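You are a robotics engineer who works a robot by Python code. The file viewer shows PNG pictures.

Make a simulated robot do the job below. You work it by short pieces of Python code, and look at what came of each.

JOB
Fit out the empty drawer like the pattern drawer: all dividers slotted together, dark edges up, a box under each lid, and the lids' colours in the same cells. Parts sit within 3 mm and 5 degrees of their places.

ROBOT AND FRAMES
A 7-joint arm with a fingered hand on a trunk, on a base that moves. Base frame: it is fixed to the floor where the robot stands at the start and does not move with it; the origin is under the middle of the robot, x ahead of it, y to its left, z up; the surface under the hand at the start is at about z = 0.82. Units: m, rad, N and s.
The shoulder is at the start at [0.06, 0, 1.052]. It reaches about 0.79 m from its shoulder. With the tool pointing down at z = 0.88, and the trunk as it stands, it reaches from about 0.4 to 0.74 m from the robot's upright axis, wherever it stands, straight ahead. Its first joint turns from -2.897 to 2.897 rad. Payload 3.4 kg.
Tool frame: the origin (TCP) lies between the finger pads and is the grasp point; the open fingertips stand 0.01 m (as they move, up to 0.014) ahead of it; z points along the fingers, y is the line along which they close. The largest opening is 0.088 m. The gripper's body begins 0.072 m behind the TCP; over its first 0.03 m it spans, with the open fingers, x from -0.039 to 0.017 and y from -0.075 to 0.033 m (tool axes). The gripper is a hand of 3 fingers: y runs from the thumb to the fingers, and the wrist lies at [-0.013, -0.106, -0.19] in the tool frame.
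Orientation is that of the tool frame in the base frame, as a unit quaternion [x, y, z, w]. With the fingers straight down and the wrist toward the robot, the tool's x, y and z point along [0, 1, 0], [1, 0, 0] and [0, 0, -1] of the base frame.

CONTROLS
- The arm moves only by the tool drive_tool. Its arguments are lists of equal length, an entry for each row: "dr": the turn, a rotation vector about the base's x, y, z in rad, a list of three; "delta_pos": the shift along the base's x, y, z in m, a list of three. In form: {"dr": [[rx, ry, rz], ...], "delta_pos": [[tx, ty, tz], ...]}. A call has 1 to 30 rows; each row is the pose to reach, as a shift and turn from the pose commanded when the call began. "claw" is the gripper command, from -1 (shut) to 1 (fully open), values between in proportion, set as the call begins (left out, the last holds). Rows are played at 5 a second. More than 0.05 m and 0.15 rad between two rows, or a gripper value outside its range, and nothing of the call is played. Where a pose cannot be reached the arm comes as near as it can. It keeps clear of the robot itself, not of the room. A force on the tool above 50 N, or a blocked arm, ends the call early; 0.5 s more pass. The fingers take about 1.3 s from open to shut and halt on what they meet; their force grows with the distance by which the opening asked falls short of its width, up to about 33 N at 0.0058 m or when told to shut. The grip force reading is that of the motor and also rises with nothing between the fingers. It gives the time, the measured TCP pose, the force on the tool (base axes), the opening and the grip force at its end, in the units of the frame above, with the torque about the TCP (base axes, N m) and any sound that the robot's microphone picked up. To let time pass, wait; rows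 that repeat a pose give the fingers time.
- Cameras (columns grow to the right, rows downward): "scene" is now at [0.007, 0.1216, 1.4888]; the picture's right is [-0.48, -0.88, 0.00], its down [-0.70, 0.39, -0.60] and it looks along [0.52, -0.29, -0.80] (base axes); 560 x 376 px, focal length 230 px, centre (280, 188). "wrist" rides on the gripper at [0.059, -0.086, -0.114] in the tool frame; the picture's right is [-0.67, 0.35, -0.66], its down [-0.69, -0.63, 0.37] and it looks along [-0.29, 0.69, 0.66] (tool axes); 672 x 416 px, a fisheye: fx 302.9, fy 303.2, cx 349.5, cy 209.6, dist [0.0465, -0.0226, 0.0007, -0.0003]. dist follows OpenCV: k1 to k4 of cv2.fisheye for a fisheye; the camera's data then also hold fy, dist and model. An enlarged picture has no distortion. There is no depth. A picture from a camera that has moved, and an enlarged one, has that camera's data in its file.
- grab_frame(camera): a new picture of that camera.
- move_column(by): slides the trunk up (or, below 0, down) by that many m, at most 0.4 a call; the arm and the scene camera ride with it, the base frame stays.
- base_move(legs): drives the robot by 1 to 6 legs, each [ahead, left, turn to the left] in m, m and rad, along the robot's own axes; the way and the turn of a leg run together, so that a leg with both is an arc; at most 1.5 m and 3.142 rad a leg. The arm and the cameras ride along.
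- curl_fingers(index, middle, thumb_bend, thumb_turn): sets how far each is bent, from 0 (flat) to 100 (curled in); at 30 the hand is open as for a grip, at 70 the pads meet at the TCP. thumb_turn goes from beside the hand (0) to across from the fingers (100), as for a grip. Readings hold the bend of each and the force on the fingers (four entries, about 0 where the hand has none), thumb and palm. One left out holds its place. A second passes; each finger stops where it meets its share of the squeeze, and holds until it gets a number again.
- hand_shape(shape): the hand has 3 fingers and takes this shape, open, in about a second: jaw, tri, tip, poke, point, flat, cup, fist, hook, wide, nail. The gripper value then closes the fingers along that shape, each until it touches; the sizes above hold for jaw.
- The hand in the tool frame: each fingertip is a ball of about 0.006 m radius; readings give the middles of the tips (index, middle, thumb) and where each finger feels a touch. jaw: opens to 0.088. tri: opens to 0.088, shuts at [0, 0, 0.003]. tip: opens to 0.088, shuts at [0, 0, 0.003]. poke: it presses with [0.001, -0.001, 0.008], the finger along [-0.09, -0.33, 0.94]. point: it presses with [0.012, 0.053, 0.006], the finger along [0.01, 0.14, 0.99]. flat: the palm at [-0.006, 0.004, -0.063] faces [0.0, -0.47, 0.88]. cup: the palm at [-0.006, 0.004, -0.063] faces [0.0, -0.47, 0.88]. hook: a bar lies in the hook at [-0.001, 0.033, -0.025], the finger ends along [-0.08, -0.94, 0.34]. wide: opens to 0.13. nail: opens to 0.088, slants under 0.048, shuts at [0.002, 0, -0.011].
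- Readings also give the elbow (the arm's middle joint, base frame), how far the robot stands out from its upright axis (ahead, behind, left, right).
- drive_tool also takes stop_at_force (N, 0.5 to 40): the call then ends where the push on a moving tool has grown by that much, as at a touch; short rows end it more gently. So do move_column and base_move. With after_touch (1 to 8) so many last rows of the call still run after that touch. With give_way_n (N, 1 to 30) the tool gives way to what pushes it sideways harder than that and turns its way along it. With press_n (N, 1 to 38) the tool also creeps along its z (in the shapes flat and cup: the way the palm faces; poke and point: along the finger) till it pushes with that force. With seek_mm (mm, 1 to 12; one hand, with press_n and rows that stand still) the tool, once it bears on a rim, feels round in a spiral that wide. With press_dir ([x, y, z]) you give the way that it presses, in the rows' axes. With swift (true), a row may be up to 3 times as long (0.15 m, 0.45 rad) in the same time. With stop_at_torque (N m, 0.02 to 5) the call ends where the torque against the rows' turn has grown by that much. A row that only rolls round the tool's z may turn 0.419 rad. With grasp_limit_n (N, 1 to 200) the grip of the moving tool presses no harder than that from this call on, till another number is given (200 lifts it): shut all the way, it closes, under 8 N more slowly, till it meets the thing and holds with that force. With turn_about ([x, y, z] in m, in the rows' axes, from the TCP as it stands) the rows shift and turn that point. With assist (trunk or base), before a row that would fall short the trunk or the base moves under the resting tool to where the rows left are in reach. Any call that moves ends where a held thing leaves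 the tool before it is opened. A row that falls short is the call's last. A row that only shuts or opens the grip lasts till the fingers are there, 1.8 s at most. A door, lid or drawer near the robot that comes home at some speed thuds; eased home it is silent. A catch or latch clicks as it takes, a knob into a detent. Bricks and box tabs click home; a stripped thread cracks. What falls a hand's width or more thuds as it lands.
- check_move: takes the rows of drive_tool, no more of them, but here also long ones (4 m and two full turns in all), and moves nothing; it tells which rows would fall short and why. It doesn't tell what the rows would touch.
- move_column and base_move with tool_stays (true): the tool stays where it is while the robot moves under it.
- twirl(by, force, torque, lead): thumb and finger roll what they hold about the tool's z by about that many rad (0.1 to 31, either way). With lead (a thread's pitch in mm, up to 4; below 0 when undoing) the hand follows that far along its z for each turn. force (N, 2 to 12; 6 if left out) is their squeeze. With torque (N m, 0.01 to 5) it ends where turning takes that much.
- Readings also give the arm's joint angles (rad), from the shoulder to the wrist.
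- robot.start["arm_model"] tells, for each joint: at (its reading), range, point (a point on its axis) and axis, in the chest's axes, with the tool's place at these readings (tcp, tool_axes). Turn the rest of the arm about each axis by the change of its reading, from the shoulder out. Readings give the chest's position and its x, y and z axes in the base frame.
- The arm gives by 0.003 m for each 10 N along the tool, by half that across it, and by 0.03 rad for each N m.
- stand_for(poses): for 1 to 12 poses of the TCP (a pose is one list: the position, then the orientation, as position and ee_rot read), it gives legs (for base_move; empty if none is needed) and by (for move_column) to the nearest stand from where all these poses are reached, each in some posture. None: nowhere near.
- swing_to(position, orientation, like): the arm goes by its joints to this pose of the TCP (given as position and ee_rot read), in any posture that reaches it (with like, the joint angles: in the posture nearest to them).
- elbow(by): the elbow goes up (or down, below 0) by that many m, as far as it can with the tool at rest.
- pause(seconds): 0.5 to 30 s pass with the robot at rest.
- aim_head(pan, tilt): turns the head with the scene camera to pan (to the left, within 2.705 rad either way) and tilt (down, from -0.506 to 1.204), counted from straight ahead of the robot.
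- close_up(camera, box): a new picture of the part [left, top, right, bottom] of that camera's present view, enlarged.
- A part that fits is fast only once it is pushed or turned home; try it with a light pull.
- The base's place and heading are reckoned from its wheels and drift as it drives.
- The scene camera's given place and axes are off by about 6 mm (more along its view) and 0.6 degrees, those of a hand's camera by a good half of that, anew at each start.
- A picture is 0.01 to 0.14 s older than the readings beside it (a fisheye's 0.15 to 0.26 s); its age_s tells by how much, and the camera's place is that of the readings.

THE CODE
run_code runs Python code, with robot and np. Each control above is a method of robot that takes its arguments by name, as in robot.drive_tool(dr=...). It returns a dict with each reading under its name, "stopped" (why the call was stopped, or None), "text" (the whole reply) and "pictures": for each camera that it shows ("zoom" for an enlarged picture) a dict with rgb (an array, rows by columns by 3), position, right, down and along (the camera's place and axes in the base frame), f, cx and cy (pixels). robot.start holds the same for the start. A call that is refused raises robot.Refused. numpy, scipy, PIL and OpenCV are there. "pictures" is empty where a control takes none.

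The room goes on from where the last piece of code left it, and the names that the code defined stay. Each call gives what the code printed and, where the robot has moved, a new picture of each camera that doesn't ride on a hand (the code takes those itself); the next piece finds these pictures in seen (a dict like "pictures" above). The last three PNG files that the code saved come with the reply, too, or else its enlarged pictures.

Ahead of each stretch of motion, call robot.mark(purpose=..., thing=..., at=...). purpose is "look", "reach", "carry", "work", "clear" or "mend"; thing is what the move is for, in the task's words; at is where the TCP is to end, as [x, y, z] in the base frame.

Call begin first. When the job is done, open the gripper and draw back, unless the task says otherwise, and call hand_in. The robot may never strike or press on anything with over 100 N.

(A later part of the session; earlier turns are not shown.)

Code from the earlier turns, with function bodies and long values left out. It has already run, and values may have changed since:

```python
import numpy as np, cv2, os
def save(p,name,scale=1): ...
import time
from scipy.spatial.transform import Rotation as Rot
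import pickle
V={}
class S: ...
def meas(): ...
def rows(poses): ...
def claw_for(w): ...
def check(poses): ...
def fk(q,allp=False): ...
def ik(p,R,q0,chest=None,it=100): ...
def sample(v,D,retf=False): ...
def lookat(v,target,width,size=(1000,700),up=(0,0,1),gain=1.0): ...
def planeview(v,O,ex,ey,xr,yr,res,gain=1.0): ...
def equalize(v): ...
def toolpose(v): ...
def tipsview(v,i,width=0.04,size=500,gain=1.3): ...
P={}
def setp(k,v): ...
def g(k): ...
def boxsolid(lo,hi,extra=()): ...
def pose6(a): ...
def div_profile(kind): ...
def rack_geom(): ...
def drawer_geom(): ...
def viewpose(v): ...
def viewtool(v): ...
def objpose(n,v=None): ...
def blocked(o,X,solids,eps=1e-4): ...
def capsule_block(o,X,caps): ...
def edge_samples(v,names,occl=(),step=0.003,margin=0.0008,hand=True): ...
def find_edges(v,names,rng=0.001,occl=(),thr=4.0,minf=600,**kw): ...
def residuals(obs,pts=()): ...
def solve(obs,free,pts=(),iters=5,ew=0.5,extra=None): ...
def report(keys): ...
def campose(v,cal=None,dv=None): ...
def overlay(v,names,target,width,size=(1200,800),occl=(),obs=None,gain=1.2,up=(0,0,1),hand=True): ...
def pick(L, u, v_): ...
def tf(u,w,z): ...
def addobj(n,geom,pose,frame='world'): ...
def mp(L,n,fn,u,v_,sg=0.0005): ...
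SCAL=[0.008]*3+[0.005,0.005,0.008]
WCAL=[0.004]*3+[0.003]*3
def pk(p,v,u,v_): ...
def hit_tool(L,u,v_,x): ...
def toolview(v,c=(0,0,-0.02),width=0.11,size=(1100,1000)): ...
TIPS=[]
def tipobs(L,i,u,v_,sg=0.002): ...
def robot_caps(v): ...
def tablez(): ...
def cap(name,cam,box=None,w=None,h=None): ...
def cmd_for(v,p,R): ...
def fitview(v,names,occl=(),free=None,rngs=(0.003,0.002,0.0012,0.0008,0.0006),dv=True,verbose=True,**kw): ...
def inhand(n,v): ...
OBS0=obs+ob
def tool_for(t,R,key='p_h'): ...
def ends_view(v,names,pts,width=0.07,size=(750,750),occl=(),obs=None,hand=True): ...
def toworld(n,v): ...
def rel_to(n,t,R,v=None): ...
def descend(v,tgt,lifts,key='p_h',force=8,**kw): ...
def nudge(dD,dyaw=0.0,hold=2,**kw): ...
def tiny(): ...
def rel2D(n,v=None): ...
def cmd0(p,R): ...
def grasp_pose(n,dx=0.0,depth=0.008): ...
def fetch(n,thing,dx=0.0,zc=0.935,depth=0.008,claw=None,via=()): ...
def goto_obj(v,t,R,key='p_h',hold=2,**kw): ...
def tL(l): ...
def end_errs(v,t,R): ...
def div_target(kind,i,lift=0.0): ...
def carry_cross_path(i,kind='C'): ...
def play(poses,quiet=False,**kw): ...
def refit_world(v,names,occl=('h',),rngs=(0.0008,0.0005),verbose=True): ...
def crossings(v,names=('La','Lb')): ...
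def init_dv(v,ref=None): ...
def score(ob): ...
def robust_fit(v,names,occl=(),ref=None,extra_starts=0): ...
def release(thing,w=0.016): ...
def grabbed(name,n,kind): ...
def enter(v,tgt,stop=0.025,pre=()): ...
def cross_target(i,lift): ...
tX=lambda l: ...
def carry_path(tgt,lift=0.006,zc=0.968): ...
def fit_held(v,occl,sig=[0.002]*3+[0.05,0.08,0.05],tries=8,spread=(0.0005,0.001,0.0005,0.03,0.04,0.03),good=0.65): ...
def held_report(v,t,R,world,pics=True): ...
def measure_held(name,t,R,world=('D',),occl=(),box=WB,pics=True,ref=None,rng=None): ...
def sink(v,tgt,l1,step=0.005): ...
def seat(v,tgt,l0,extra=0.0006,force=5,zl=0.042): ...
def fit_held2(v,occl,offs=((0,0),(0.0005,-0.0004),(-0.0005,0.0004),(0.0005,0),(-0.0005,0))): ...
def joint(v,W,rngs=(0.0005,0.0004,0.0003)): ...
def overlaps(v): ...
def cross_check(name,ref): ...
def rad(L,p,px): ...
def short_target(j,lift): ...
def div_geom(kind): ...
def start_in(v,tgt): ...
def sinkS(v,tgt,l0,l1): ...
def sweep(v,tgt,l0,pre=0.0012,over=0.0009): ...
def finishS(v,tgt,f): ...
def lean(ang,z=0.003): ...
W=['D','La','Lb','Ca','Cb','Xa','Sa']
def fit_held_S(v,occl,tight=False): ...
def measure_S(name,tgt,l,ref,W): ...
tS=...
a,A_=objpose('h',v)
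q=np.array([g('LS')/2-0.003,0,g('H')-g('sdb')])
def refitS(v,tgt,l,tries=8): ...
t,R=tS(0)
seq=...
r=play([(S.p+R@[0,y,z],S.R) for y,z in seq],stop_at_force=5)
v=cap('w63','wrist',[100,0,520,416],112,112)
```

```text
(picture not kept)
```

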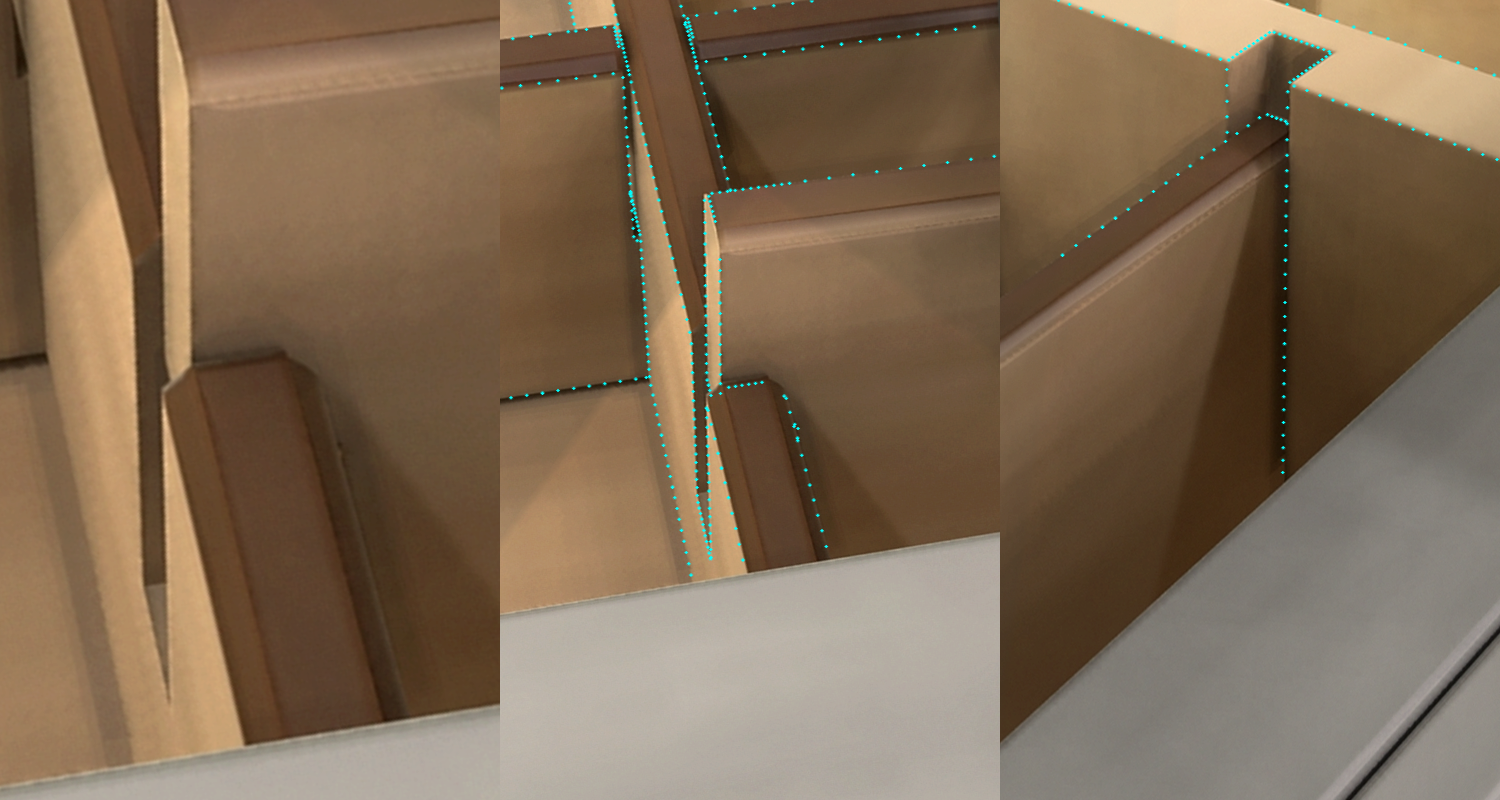

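```python
r=finishS(V['w63'],tS,r['mean force']);print(r.get('mean force'),r['finger forces'],r['wrist_torque'],r['touch'])
v=cap('w64','wrist',[100,0,520,416],112,112);P['dv_w64'][:]=init_dv(v,V['w63']);fitview(v,W,occl=['h'],rngs=(0.002,0.0012,0.0008,0.0005))
fit_held_S(v,W,True);held_report(v,*tS(0),W,False);save(v['full'],'a.png',1.4)
o,R=viewtool(v);save(lookat(v,o+R@[0.01,0,0.0],0.12,(1200,900),gain=1.5),'b.png')
```

```text
0.014437871811994286 -1.2266990402548648 -0.00040889968008495493 0.0006617988148091484
time_s 177.2 | position [0.2074, -0.3989, 0.8691] | ee_rot [0.808, 0.588, 0.01, 0.028] | contact_force [1.0, -1.3, 1.7] | wrist_torque [0.02, -0.01, -0.01] | opening 0.0001 | grasp_force 33.2 | finger forces [18.6, 12.7, 0.0, 0.0, 31.2, 0.0] | joint angles [1.332, 0.473, -0.161, 1.976, 1.189, 0.763, -2.089] | stopped None
[-0.12, -0.39, 1.3] [18.6, 12.7, 0.0, 0.0, 31.2, 0.0] [0.02, -0.01, -0.01] [[0.0049, 0.0011, 0.0039], [-0.0089, 0.0003, 0.0036], [-0.0008, -0.0037, 0.0021]]
w64 (1124, 0.3960861330639063, 0.9866548042704626) {'D': 246, 'La': 172, 'Lb': 158, 'Ca': 82, 'Cb': 156, 'Xa': 264, 'Sa': 20, 'Sb': 26}
dv_w64     [-0.0008 -0.0007  0.002   0.0009 -0.0007 -0.0004] +- [0.0003 0.0003 0.0003 0.0001 0.0001 0.0001]
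heldS [55] 71 [-0.0216  0.     -0.008   0.0339  0.0715  0.0142]
rel mm/mrad [ 0.9111  0.3858  0.2158 14.2666  2.6407 -2.7547]
bottom ends mm [ 1.0289 -0.4213  0.0524  1.0298 -0.095   0.3696]
at 177 s; pictures: scene, z.png, a.png, b.png
```

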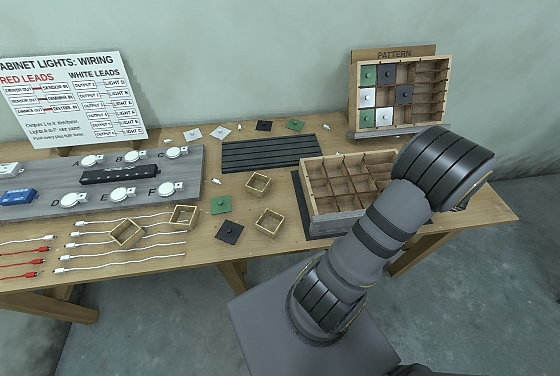

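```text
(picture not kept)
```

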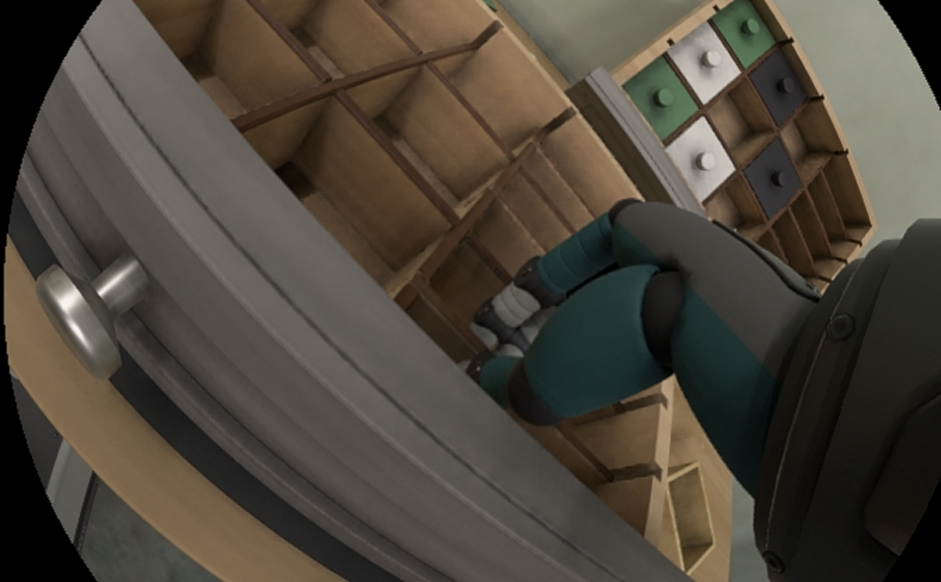

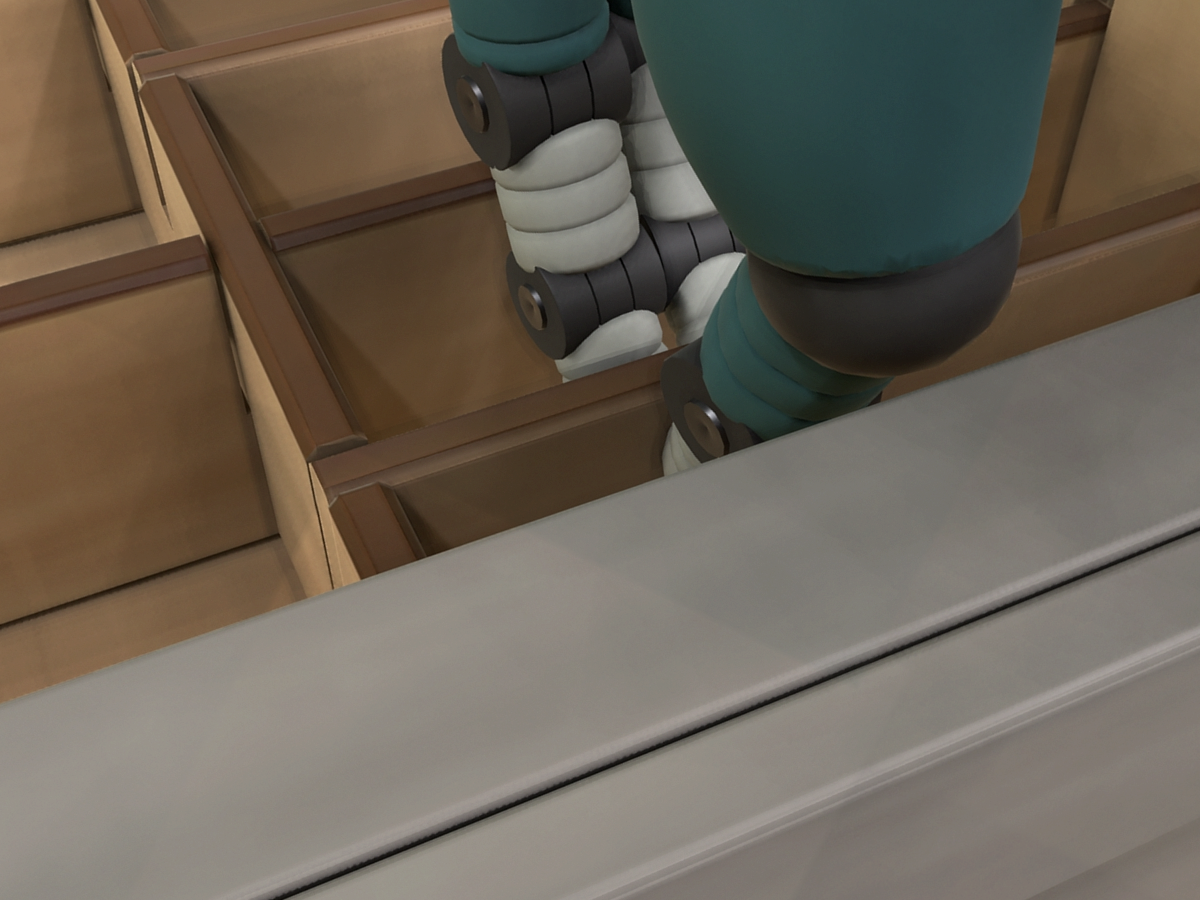

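```python
addobj('Sc',lambda:div_geom('S'),[-0.2250+0.003-0.0001-g('LS')/2,-0.0761,0.0207,0,0,0],'D');W.append('Sc')
for n,a in dict(La=[-0.16855,0.0378,0.0207,-0.0001,0.002,0.0],Lb=[-0.1685,-0.0382,0.0207,-0.0003,-0.002,0.0002],Cb=[-0.1488,-0.0002,0.0207,np.pi/2,0,0],Ca=[-0.0728,-0.0002,0.0207,np.pi/2,0,0],Xa=[-0.2248,-0.0002,0.0207,np.pi/2,0,0]).items(): P['p_'+n][:]=a
pickle.dump(dict(P=P,V={k:{kk:vv for kk,vv in v.items() if kk!='obs'} for k,v in V.items() if k in('s0','s1','w0','w1','s3')}),open('state1.pkl','wb'))
names=['w6','w7','w8','w11','w13','w14','w22','w23','w24','w25','w27','w28','w30','w31','w32','w33','w37','w44','w52','w57']
ob=[o for o in OBS0 if False]
t0=time.time()
RK0=['rack','L2','L1','C3','X','C1','S1','S2','S3']
obsA=sum([find_edges(V[n],['rack','L1','C3','C1','D'],0.0008,['L2','X','S1','S2','S3'],step=0.005) for n in('w0','w1','s0','s1')],[])
for n in names:
    v=V[n]
    obsA+=[o for o in v.get('obs',[]) if o['obj']=='D']
fr={'cal_wrist':WCAL,'cal_scene':SCAL,'p_D':[0.01]*3+[0.01,0,0],'p_rack':[0.01]*3+[0.01,0,0]}
for n in('L1','C3','C1'): fr['p_'+n]=[0.01]*3+[0.005,0.005,0.0005]
for n in names+['w0','w1']: fr['dv_'+n]=[0.0018]*3+[0.0008]*3
for o in obsA:
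    if len(o['idx'])>150:
        k=np.linspace(0,len(o['idx'])-1,150).astype(int)
        for kk in('idx','fr','D','sig','dist'): o[kk]=o[kk][k]
print(len(residuals(obsA)));old={k:P[k].copy() for k in P}
print(solve(obsA,fr,TIPS,iters=2,extra=tablez),time.time()-t0)
report(['cal_wrist','cal_scene','p_D','p_rack']);print(old['cal_wrist'],old['cal_scene'],old['p_D'])
for n in names:
    v=V[n];o,R=viewtool(v);print(n,1000*P['dv_'+n],1000*(o-v['cmd'][0]))
```

```text
5347
(5365, 0.20898042812580614, 0.9938490214352284) 5.38193941116333
cal_wrist  [ 0.0016 -0.0023  0.0021 -0.001   0.004   0.0003] +- [0.0009 0.0006 0.0008 0.0008 0.0005 0.0007]
cal_scene  [ 0.0066 -0.0075 -0.0029 -0.0037 -0.0028  0.0027] +- [0.0011 0.001  0.001  0.0008 0.0012 0.0009]
p_D        [ 0.3676 -0.1795  0.8972 -0.3519  0.      0.    ] +- [0.0003 0.0003 0.0011 0.0012 0.     0.    ]
p_rack     [ 0.76   -0.0033  0.8366 -0.3521  0.      0.    ] +- [0.0005 0.0006 0.0011 0.0014 0.     0.    ]
[ 0.0026 -0.0031  0.0017 -0.0005  0.0039  0.0024] [ 0.007  -0.0078 -0.0042 -0.0028 -0.004   0.0052] [ 0.3696 -0.1812  0.8967 -0.3508  0.      0.    ]
w6 [-0.2075 -0.2779  0.8591  1.0279 -0.1854  0.6571] [ 1.641  -0.08   -0.6933]
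w7 [ 1.2572  0.0476 -0.646   0.0068 -0.3116 -0.5201] [ 1.8968 -0.4408 -0.4095]
w8 [ 0.2497  1.6571  1.0014 -1.0537  0.2025 -0.6288] [ 2.031  -0.4041  0.1167]
w11 [ 0.0716 -0.9254 -0.5173  0.6905 -1.1502  0.0263] [ 1.52   -0.1104  0.091 ]
w13 [-0.2654 -0.1171  0.9416  1.0764  0.8067  0.0076] [ 1.6844 -0.4189  0.3035]
w14 [-0.9993  0.5308 -1.2747 -1.1025  0.0468 -0.684 ] [ 2.0905 -0.2466  0.4113]
w22 [-1.0915  0.985   1.6474 -0.3194 -0.2937 -0.5078] [ 1.155  -0.9534  0.3513]
w23 [-0.4889 -0.3091 -0.25   -0.66   -0.429  -1.4055] [ 0.9345 -0.6502 -0.8752]
w24 [-0.8374  0.7324  0.7744  0.351   0.5637  1.0108] [ 1.092  -0.9412  0.7071]
w25 [-0.556  -1.175  -1.0482  0.2858  0.0105  1.1163] [ 0.8767 -0.5937  1.2835]
w27 [ 1.6502  0.3447 -1.2313  0.4434  0.4894 -0.2144] [ 0.8214 -1.3669  0.3362]
w28 [ 0.0003 -0.7547 -1.3228 -0.7943 -0.6921  0.3285] [ 0.5603 -0.899   0.1368]
w30 [-0.3764 -0.3214  0.7202  0.9986 -1.0111  0.8656] [ 1.1481 -0.656   0.3904]
w31 [ 0.4531 -0.401  -0.2452  0.0511  0.4538 -0.1807] [ 2.8602 -0.6705  0.094 ]
w32 [ 0.1149 -0.1271  0.485   0.9186 -0.3975  0.8801] [ 2.1008 -0.2418 -0.1662]
w33 [ 0.1332  0.8138  0.5201 -0.7704  1.3259  0.6303] [ 2.2315 -0.5922  0.3054]
w37 [-1.2923  0.1231  0.897  -0.0509 -0.3015  0.8396] [ 1.5963 -0.6535 -1.8765]
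w44 [-0.0368  1.3999 -1.5719 -0.0409 -0.3031  0.6201] [ 0.6235  0.303  -0.9855]
w52 [-0.1905  0.5462 -0.3957 -0.1391  0.1268 -0.7473] [ 0.9265 -0.0443 -1.0252]
w57 [-1.4139 -0.5621  0.7009 -0.0835  0.0257 -1.2451] [ 1.5593  0.211  -0.7579]
at 177 s; pictures: none, as the robot has not moved
```

```python
OFF=np.array([0.0013,-0.0004,0.0]);OFFR=Rot.from_rotvec([0.002,0.0,0.0]).as_matrix();TH=float(P['p_D'][3])
ZT=float(P['p_rack'][2]-g('rh'));print('table',ZT,'drawer floor',P['p_D'][2]-g('Hi'))
v=cap('s4','scene',[90,110,330,260])
o=planeview(V['s4'],[0,0,ZT+0.038],tf(0,-1,0),tf(1,0,0),(-0.66,0.1),(0.2,0.9),0.0005)
save(o,'a.png')
save(np.hstack([lookat(V['s4'],tf(0.36,0.54,0.84),0.16,(750,750))['rgb'],lookat(V['s4'],tf(0.375,0.36,0.84),0.16,(750,750))['rgb']]),'b.png')
save(np.hstack([lookat(V['w56'],tf(0.8,0.05,0.83),0.12,(750,600),gain=2)['rgb'],lookat(V['w2'],tf(0.8,-0.05,0.83),0.12,(750,600),gain=1.5)['rgb']]),'c.png')
```

```text
table 0.8214067548144172 drawer floor 0.8316371004341769
at 177 s; pictures: a.png, b.png, c.png
```

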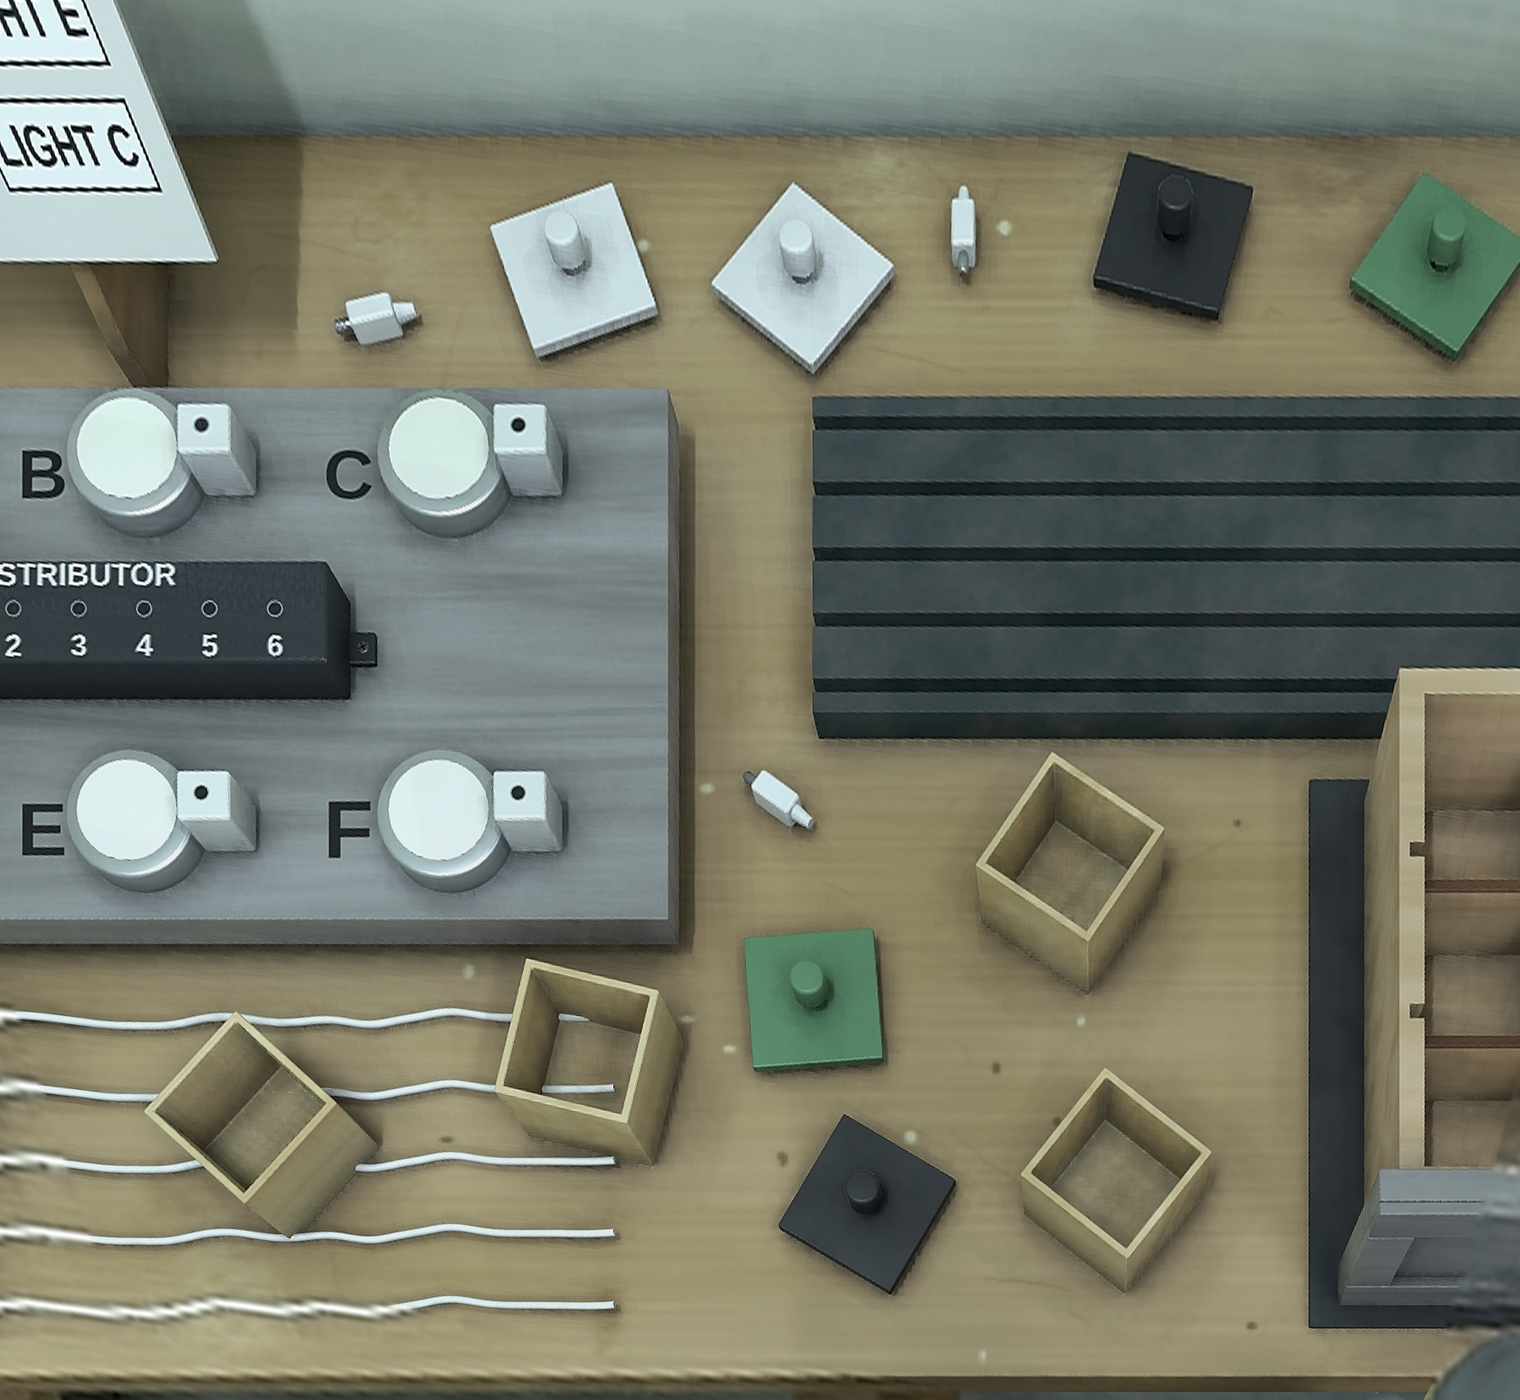

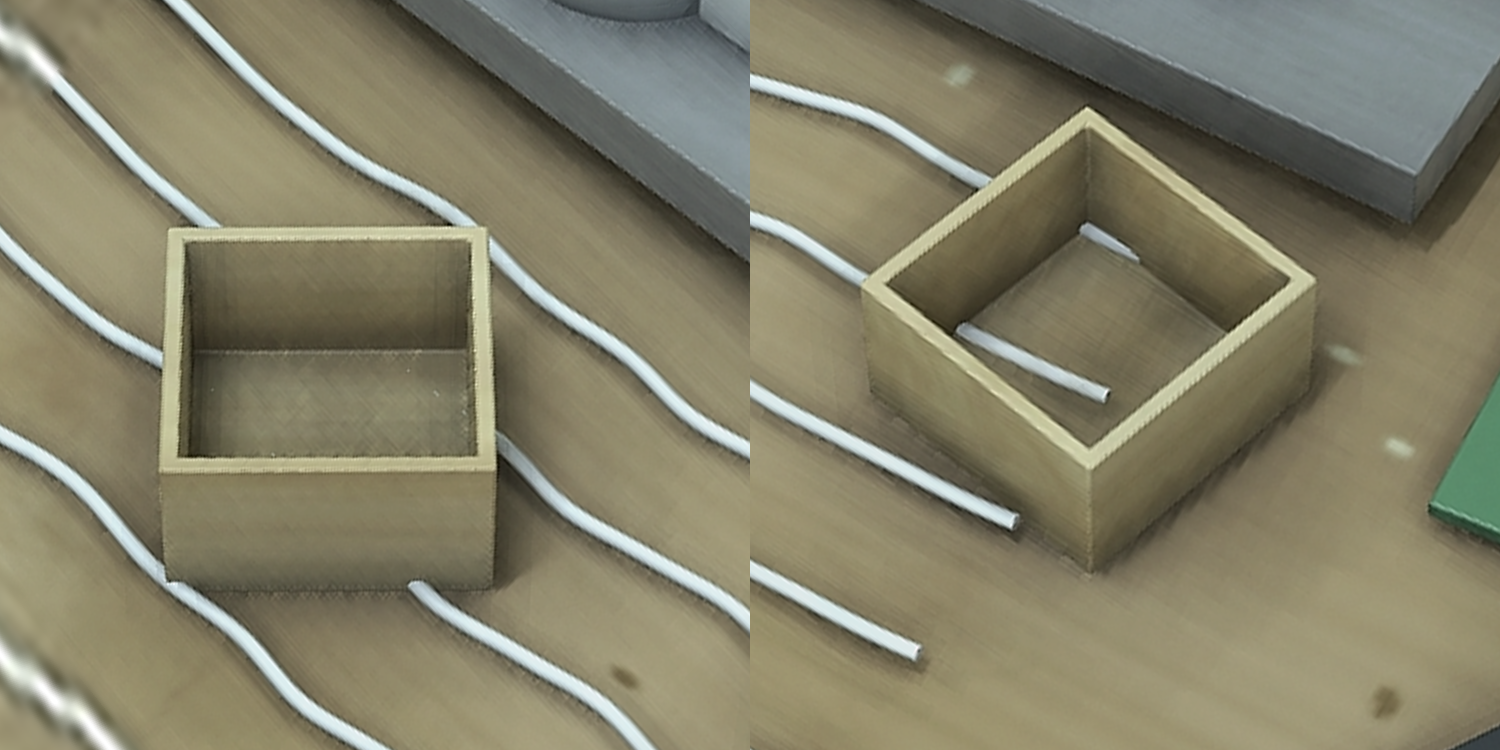

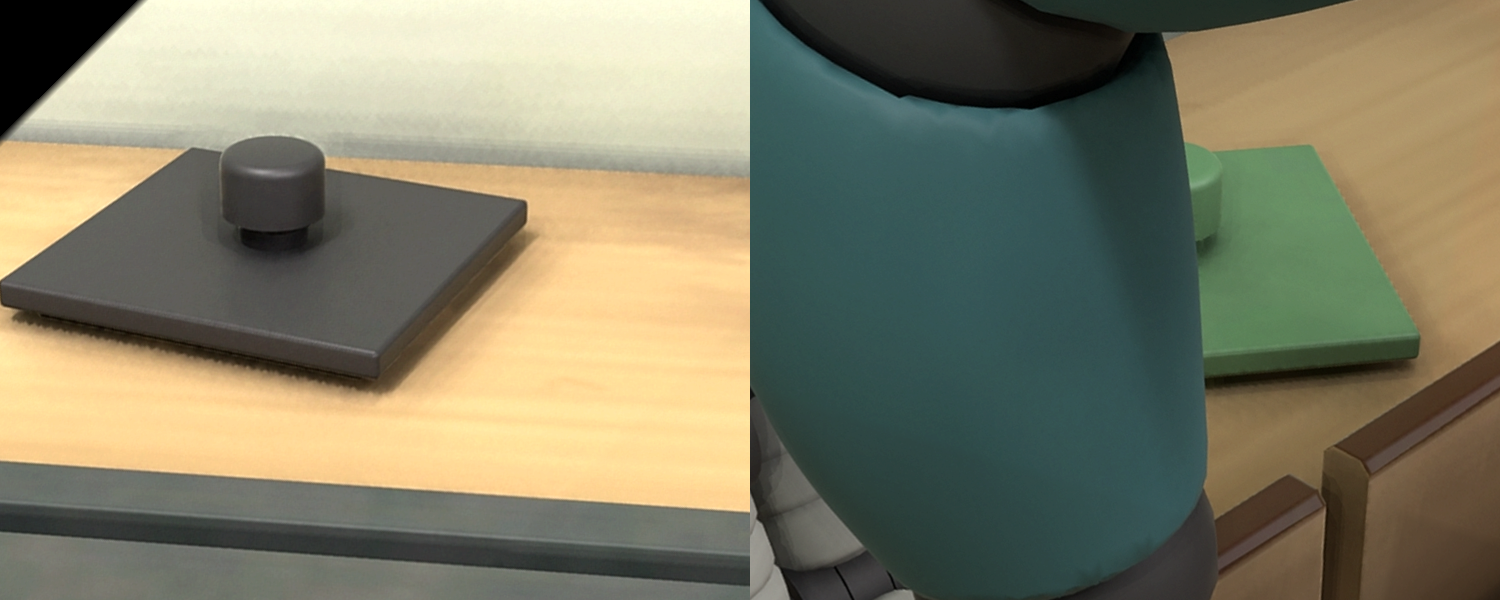

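```python
print(S.p,S.R)
print({k:v for k,v in S.last.items() if k not in('pictures','text')})
tiny()
```

```text
[ 0.2047 -0.3994  0.8669] [[ 0.3079  0.9503  0.0456]
 [ 0.9513 -0.3068 -0.0287]
 [-0.0132  0.0522 -0.9985]]
{'stopped': None, 'time_s': 177.2, 'position': [0.2074, -0.3989, 0.8691], 'ee_rot': [0.808, 0.588, 0.01, 0.028], 'contact_force': [1.0, -1.3, 1.7], 'mean force': [-0.12, -0.39, 1.3], 'wrist_torque': [0.02, -0.01, -0.01], 'opening': 0.0001, 'grasp_force': 33.2, 'shape': 'jaw', 'bend': [71.0, 71.0, 68.0, 100.0], 'finger forces': [18.6, 12.7, 0.0, 0.0, 31.2, 0.0], 'fingertips': [[0.005, 0.0036, 0.0034], [-0.0083, 0.0039, 0.0025], [-0.0003, -0.0074, 0.0025]], 'touch': [[0.0049, 0.0011, 0.0039], [-0.0089, 0.0003, 0.0036], [-0.0008, -0.0037, 0.0021]], 'joint angles': [1.332, 0.473, -0.161, 1.976, 1.189, 0.763, -2.089], 'elbow': [0.0939, -0.1466, 1.27], "joints allow a turn about the tool's z of": [0.873, -2.793], 'trunk travel left (down, up)': [-0.525, 0.065], 'robot x, y, heading': [0.0003, 0.0013, -0.003], 'stands out': [0.245, 0.245, 0.237, 0.438], 'chest position': [-0.0011, -0.0004, 1.0528], 'chest axes': [[1.0, 0.0, 0.0008], [0.0, 1.0, 0.0002], [-0.0008, -0.0002, 1.0]], 'head pan, tilt': [-0.501, 0.932]}
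at 177 s; pictures: z.png
```

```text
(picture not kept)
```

```python
tiny()
```

```text
at 177 s; pictures: z.png
```

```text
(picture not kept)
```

```python
tiny()
```

```text
at 177 s; pictures: z.png
```

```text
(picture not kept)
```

```python
print([ (k,v['cam']) for k,v in V.items() if v['cam']=='scene'])
v=V['s4']
ims=[]
for (u,w) in [(0.477,0.125),(0.318,0.102),(0.379,0.371),(0.346,0.539),(0.42,0.26),(0.31,0.23)]:
    L=lookat(v,tf(u,w,ZT+0.02),0.13,(500,500),gain=1.2);ims.append(L['rgb'])
im=np.vstack([np.hstack(ims[:3]),np.hstack(ims[3:])]);save(im,'a.png')
```

```text
[('s0', 'scene'), ('s1', 'scene'), ('s3', 'scene'), ('s4', 'scene')]
at 177 s; pictures: a.png
```

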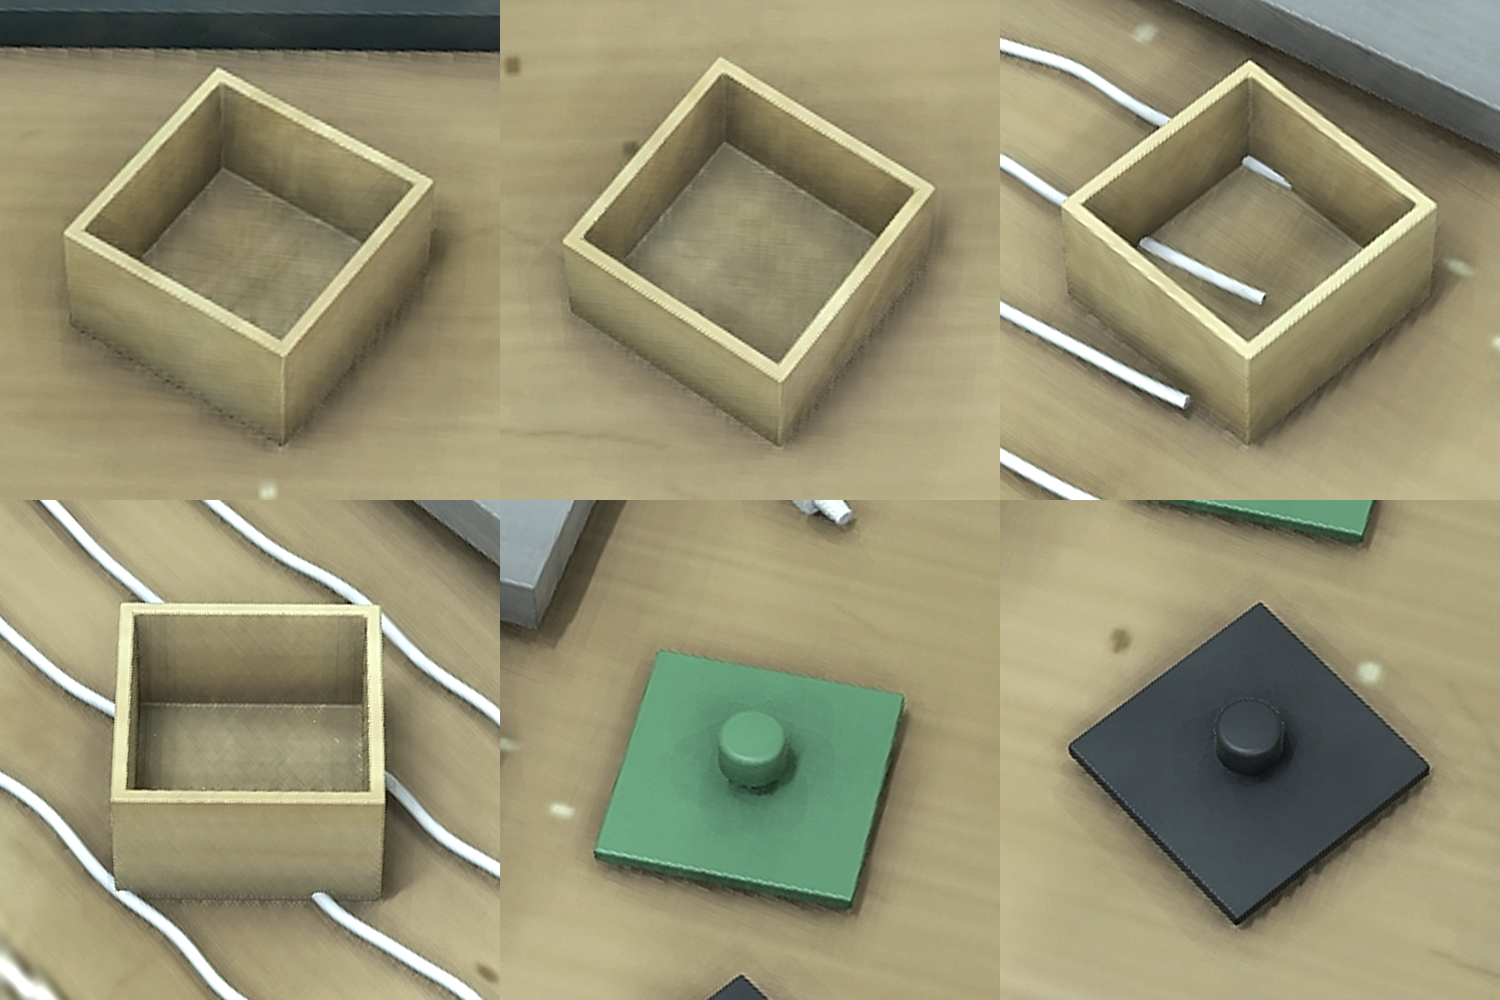

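```python
setp('box',[0.0335,0.0035,0.038,0.003])
def box_geom():
    a,t,h,f=P['box'];b=a-t
    sol=[boxsolid([-a,-a,-h],[-b,a,0]),boxsolid([b,-a,-h],[a,a,0]),boxsolid([-a,-a,-h],[a,-b,0]),boxsolid([-a,b,-h],[a,a,0]),boxsolid([-a,-a,-f],[a,a,0])]
    E=[];C=[(-1,-1),(1,-1),(1,1),(-1,1)]
    for i in range(4):
        c,d=np.array(C[i]),np.array(C[(i+1)%4])
        E.append(([*(c*a),-h],[*(d*a),-h],'any',None))
        E.append(([*(c*b),-h],[*(d*b),-h],'any',None))
        E.append(([*(c*a),0],[*(d*a),0],'any',None))
        E.append(([*(c*a),-h],[*(c*a),0],'sil',([c[0],0,0],[0,c[1],0])))
    return sol,E
def px2w(c,r): return tf(0.9-0.0005*r,0.66-0.0005*c,ZT)
cor={'B1':[(1052,754),(1164,828),(1088,938),(977,864)],'B2':[(1106,1069),(1211,1153),(1127,1261),(1022,1175)],'B3':[(527,959),(658,990),(628,1123),(496,1092)],'B4':[(236,1012),(337,1103),(246,1203),(145,1111)]}
for n,cs in cor.items():
    X=np.array([px2w(*c) for c in cs]);d=(X[1]-X[0])+(X[2]-X[3]);yaw=np.arctan2(d[1],d[0]);yaw=(yaw-TH+np.pi/4)%(np.pi/2)-np.pi/4+TH
    addobj(n,box_geom,[*X.mean(0),yaw,0,0]);print(n,P['p_'+n])
BN=['B1','B2','B3','B4']
fr={'p_'+n:[0.003,0.003,0,0.05,0,0] for n in BN};fr['box']=[0.002,0.002,0.004,0]
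for rng in (0.002,0.0012,0.0008,0.0006):
    ob=find_edges(V['s4'],BN,rng);print(solve(ob,fr))
report(fr)
ims=[overlay(V['s4'],[n],P['p_'+n][:3]+[0,0,0.02],0.12,(700,600),obs=ob)['rgb'] for n in BN]
save(np.vstack([np.hstack(ims[:2]),np.hstack(ims[2:])]),'a.png')
```

```text
B1 [ 0.4908 -0.0472  0.8214 -0.9378  0.      0.    ]
B2 [ 0.3333 -0.014   0.8214 -1.0324  0.      0.    ]
B3 [ 0.4842  0.2178  0.8214 -0.5834  0.      0.    ]
B4 [ 0.5111  0.3871  0.8214 -1.088   0.      0.    ]
(826, 0.14614403574973295, 0.9455205811138014)
(819, 0.1313845988418805, 0.9829059829059829)
(806, 0.13153494060156318, 0.9987593052109182)
(808, 0.1355119821792192, 1.0)
p_B1       [ 0.4901 -0.0467  0.8214 -0.946   0.      0.    ] +- [0.0002 0.0001 0.     0.0046 0.     0.    ]
p_B2       [ 0.3339 -0.0137  0.8214 -1.0205  0.      0.    ] +- [0.0002 0.0001 0.     0.0039 0.     0.    ]
p_B3       [ 0.4839  0.2182  0.8214 -0.5895  0.      0.    ] +- [0.0002 0.0001 0.     0.0043 0.     0.    ]
p_B4       [ 0.5107  0.3871  0.8214 -1.0929  0.      0.    ] +- [0.0002 0.0001 0.     0.0037 0.     0.    ]
box        [0.0341 0.0036 0.039  0.003 ] +- [0.0001 0.0001 0.0002 0.    ]
at 177 s; pictures: a.png
```

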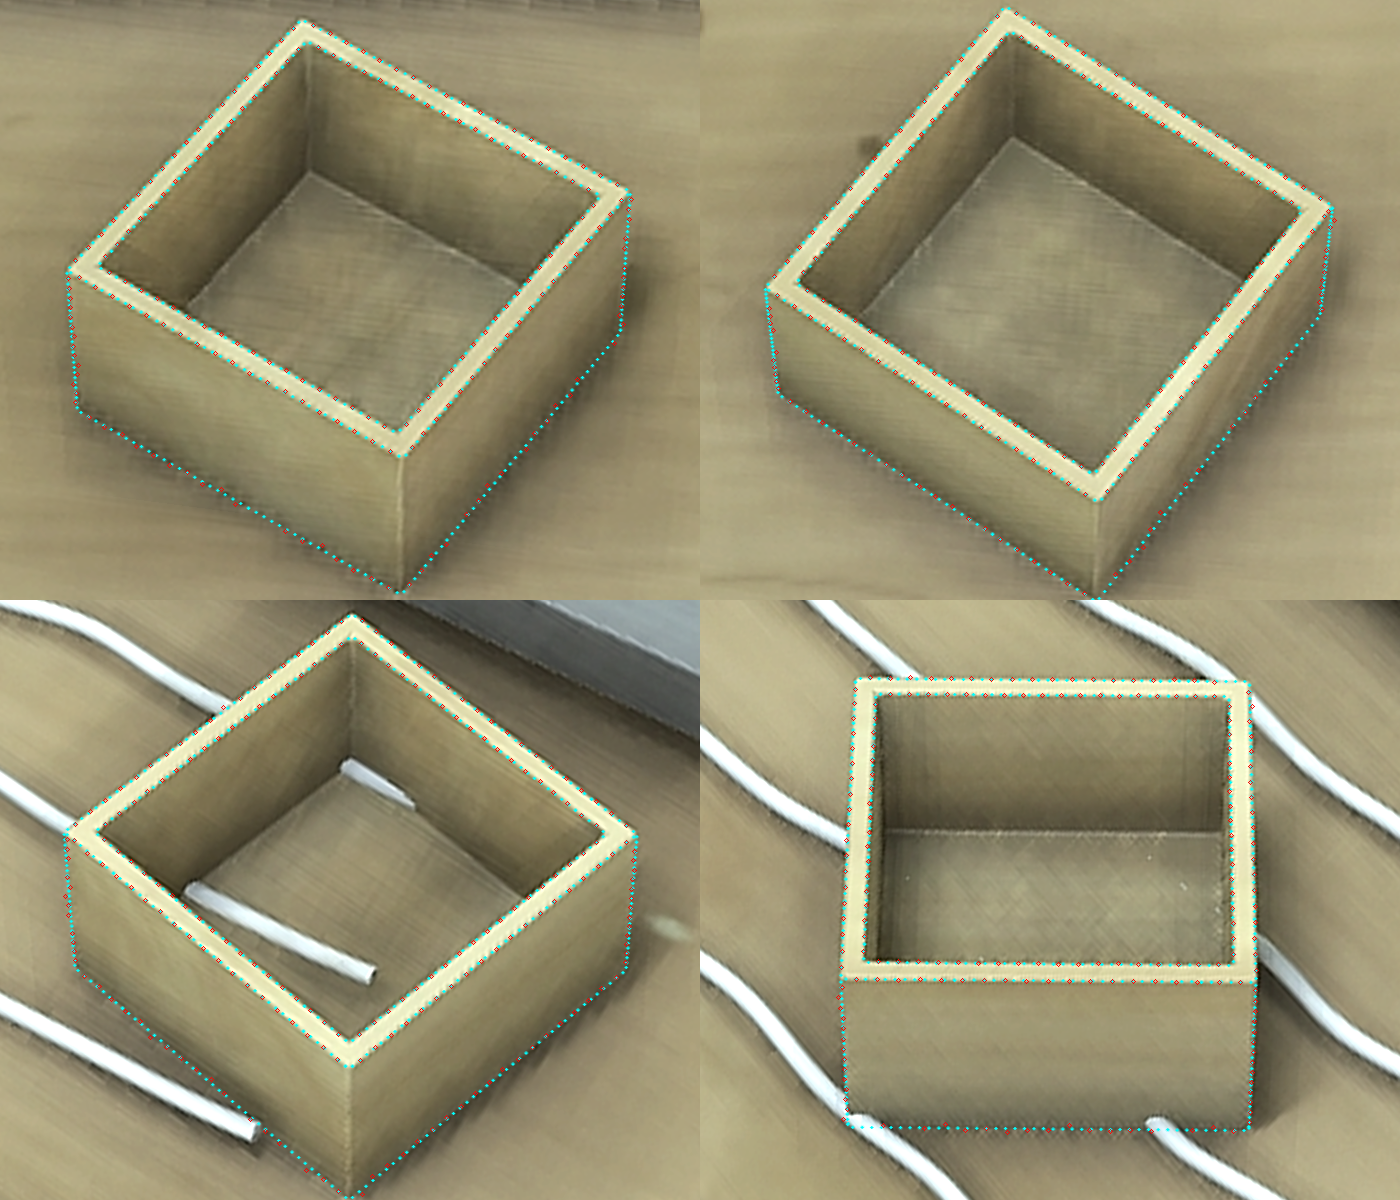

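```python
print([ (j['range']) for j in robot.start['arm_model']['joints']] if 'joints' in robot.start['arm_model'] else robot.start['arm_model'])
tD,RD=objpose('D')
CELL={(c,r):np.array([-0.035-0.076*c+0.0001,0.076*(1-r),0.0656]) for c in range(3) for r in range(3)}
for k,c in CELL.items(): print(k,tD+RD@c)
for k in P:
    if not k.startswith('dv_'): print(k,P[k])
tiny()
```

```text
{'at': [0.02059, -0.17541, -0.07016, 1.83853, 0.05952, 0.83531, -0.11886], 'range': [[-2.86234, 2.86234], [-1.46608, 2.05949], [-2.56563, 2.56563], [0.03491, 2.56563], [-2.86234, 2.86234], [-2.00713, 2.00713], [-3.00197, 3.00197]], 'point': [[0.0605, -0.0004, -0.1532], [0.0606, -0.0005, 0.0003], [0.047, -0.0003, 0.0772], [0.0488, -0.0028, 0.2627], [0.1506, -0.0123, 0.2875], [0.36, -0.0308, 0.2678], [0.4021, -0.0308, 0.2119]], 'axis': [[-0.0005, 0.0005, -1.0], [0.0205, 0.9998, 0.0005], [-0.174, 0.0031, 0.9847], [0.0894, 0.9959, 0.0127], [0.9918, -0.0879, -0.0932], [0.0947, 0.9929, 0.0718], [0.6014, 0.0004, -0.7989]], 'slides': [False, False, False, False, False, False, False], 'tcp': [0.4659, -0.0181, 0.078], 'tool_axes': [[0.0, 1.0, 0.0005], [1.0, 0.0, -0.0005], [-0.0005, 0.0005, -1.0]]}
(0, 0) [ 0.4269 -0.2385  0.8316]
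(0, 1) [ 0.3556 -0.2123  0.8316]
(0, 2) [ 0.2842 -0.1861  0.8316]
(1, 0) [ 0.4007 -0.3098  0.8316]
(1, 1) [ 0.3294 -0.2836  0.8316]
(1, 2) [ 0.258  -0.2574  0.8316]
(2, 0) [ 0.3745 -0.3811  0.8316]
(2, 1) [ 0.3032 -0.355   0.8316]
(2, 2) [ 0.2318 -0.3288  0.8316]
H [0.0451]
sw [0.0066]
sd [0.0229]
sdb [0.0233]
pitch [0.076]
pitchy [0.076]
qs [0.076]
LL [0.3446]
Ls1 [0.0764]
LC [0.2289]
LS [0.1193]
tab [0.0062]
t [0.0061]
ch [0.0015]
chb [0.0015]
band [0.0015]
rL [0.3993]
rp [0.034]
rg [0.007]
re [0.0105]
rh [0.0152]
Li [0.3381]
Di [0.222]
tw [0.012]
Hi [0.0656]
gw [0.0067]
gd [0.0069]
Ho [0.0735]
gx1 [0.0731]
fo [0.012]
ft [0.018]
fh [0.02]
cal_wrist [ 0.0016 -0.0023  0.0021 -0.001   0.004   0.0003]
cal_scene [ 0.0066 -0.0075 -0.0029 -0.0037 -0.0028  0.0027]
p_rack [ 0.76   -0.0033  0.8366 -0.3521  0.      0.    ]
p_L2 [ 0.6931 -0.1922  0.869  -0.3508 -0.0016 -0.0001]
p_L1 [ 0.6594 -0.1791  0.8697 -0.3522 -0.0007 -0.0003]
p_C3 [ 0.6522 -0.0999  0.8696 -0.3521 -0.0038  0.0003]
p_X [ 0.6221 -0.0897  0.8685 -0.3507  0.0001  0.0002]
p_C1 [ 0.5885 -0.0763  0.8698 -0.3522 -0.002  -0.0003]
p_S1 [ 0.5215 -0.2656  0.8691 -0.3491 -0.0084  0.    ]
p_S2 [ 0.5534 -0.2773  0.8689 -0.3511  0.0008  0.    ]
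p_S3 [ 0.5854 -0.2889  0.8689 -0.3499 -0.0002  0.0002]
p_D [ 0.3676 -0.1795  0.8972 -0.3519  0.      0.    ]
p_hand [0. 0. 0. 0. 0. 0.]
p_h [-0.0216  0.     -0.008   0.0339  0.0715  0.0142]
p_hw [ 0.3486 -0.3542  0.9562 -0.3609  0.0731  0.0138]
p_hw6 [ 0.0012  0.0024 -0.008   0.0194  0.0892  0.012 ]
p_hw7 [ 0.001   0.0023 -0.0081  0.018   0.0905  0.0112]
p_La [-0.1686  0.0378  0.0207 -0.0001  0.002   0.    ]
p_Lb [-0.1685 -0.0382  0.0207 -0.0003 -0.002   0.0002]
p_Ca [-0.0728 -0.0002  0.0207  1.5708  0.      0.    ]
p_Xa [-0.2248 -0.0002  0.0207  1.5708  0.      0.    ]
p_Cb [-0.1488 -0.0002  0.0207  1.5708  0.      0.    ]
p_Sa [-0.2821  0.0759  0.0207  0.      0.      0.    ]
p_Sb [-0.2819 -0.0002  0.0207  0.      0.      0.    ]
p_Sc [-0.2817 -0.0761  0.0207  0.      0.      0.    ]
box [0.0341 0.0036 0.039  0.003 ]
p_B1 [ 0.4901 -0.0467  0.8214 -0.946   0.      0.    ]
p_B2 [ 0.3339 -0.0137  0.8214 -1.0205  0.      0.    ]
p_B3 [ 0.4839  0.2182  0.8214 -0.5895  0.      0.    ]
p_B4 [ 0.5107  0.3871  0.8214 -1.0929  0.      0.    ]
at 177 s; pictures: z.png
```

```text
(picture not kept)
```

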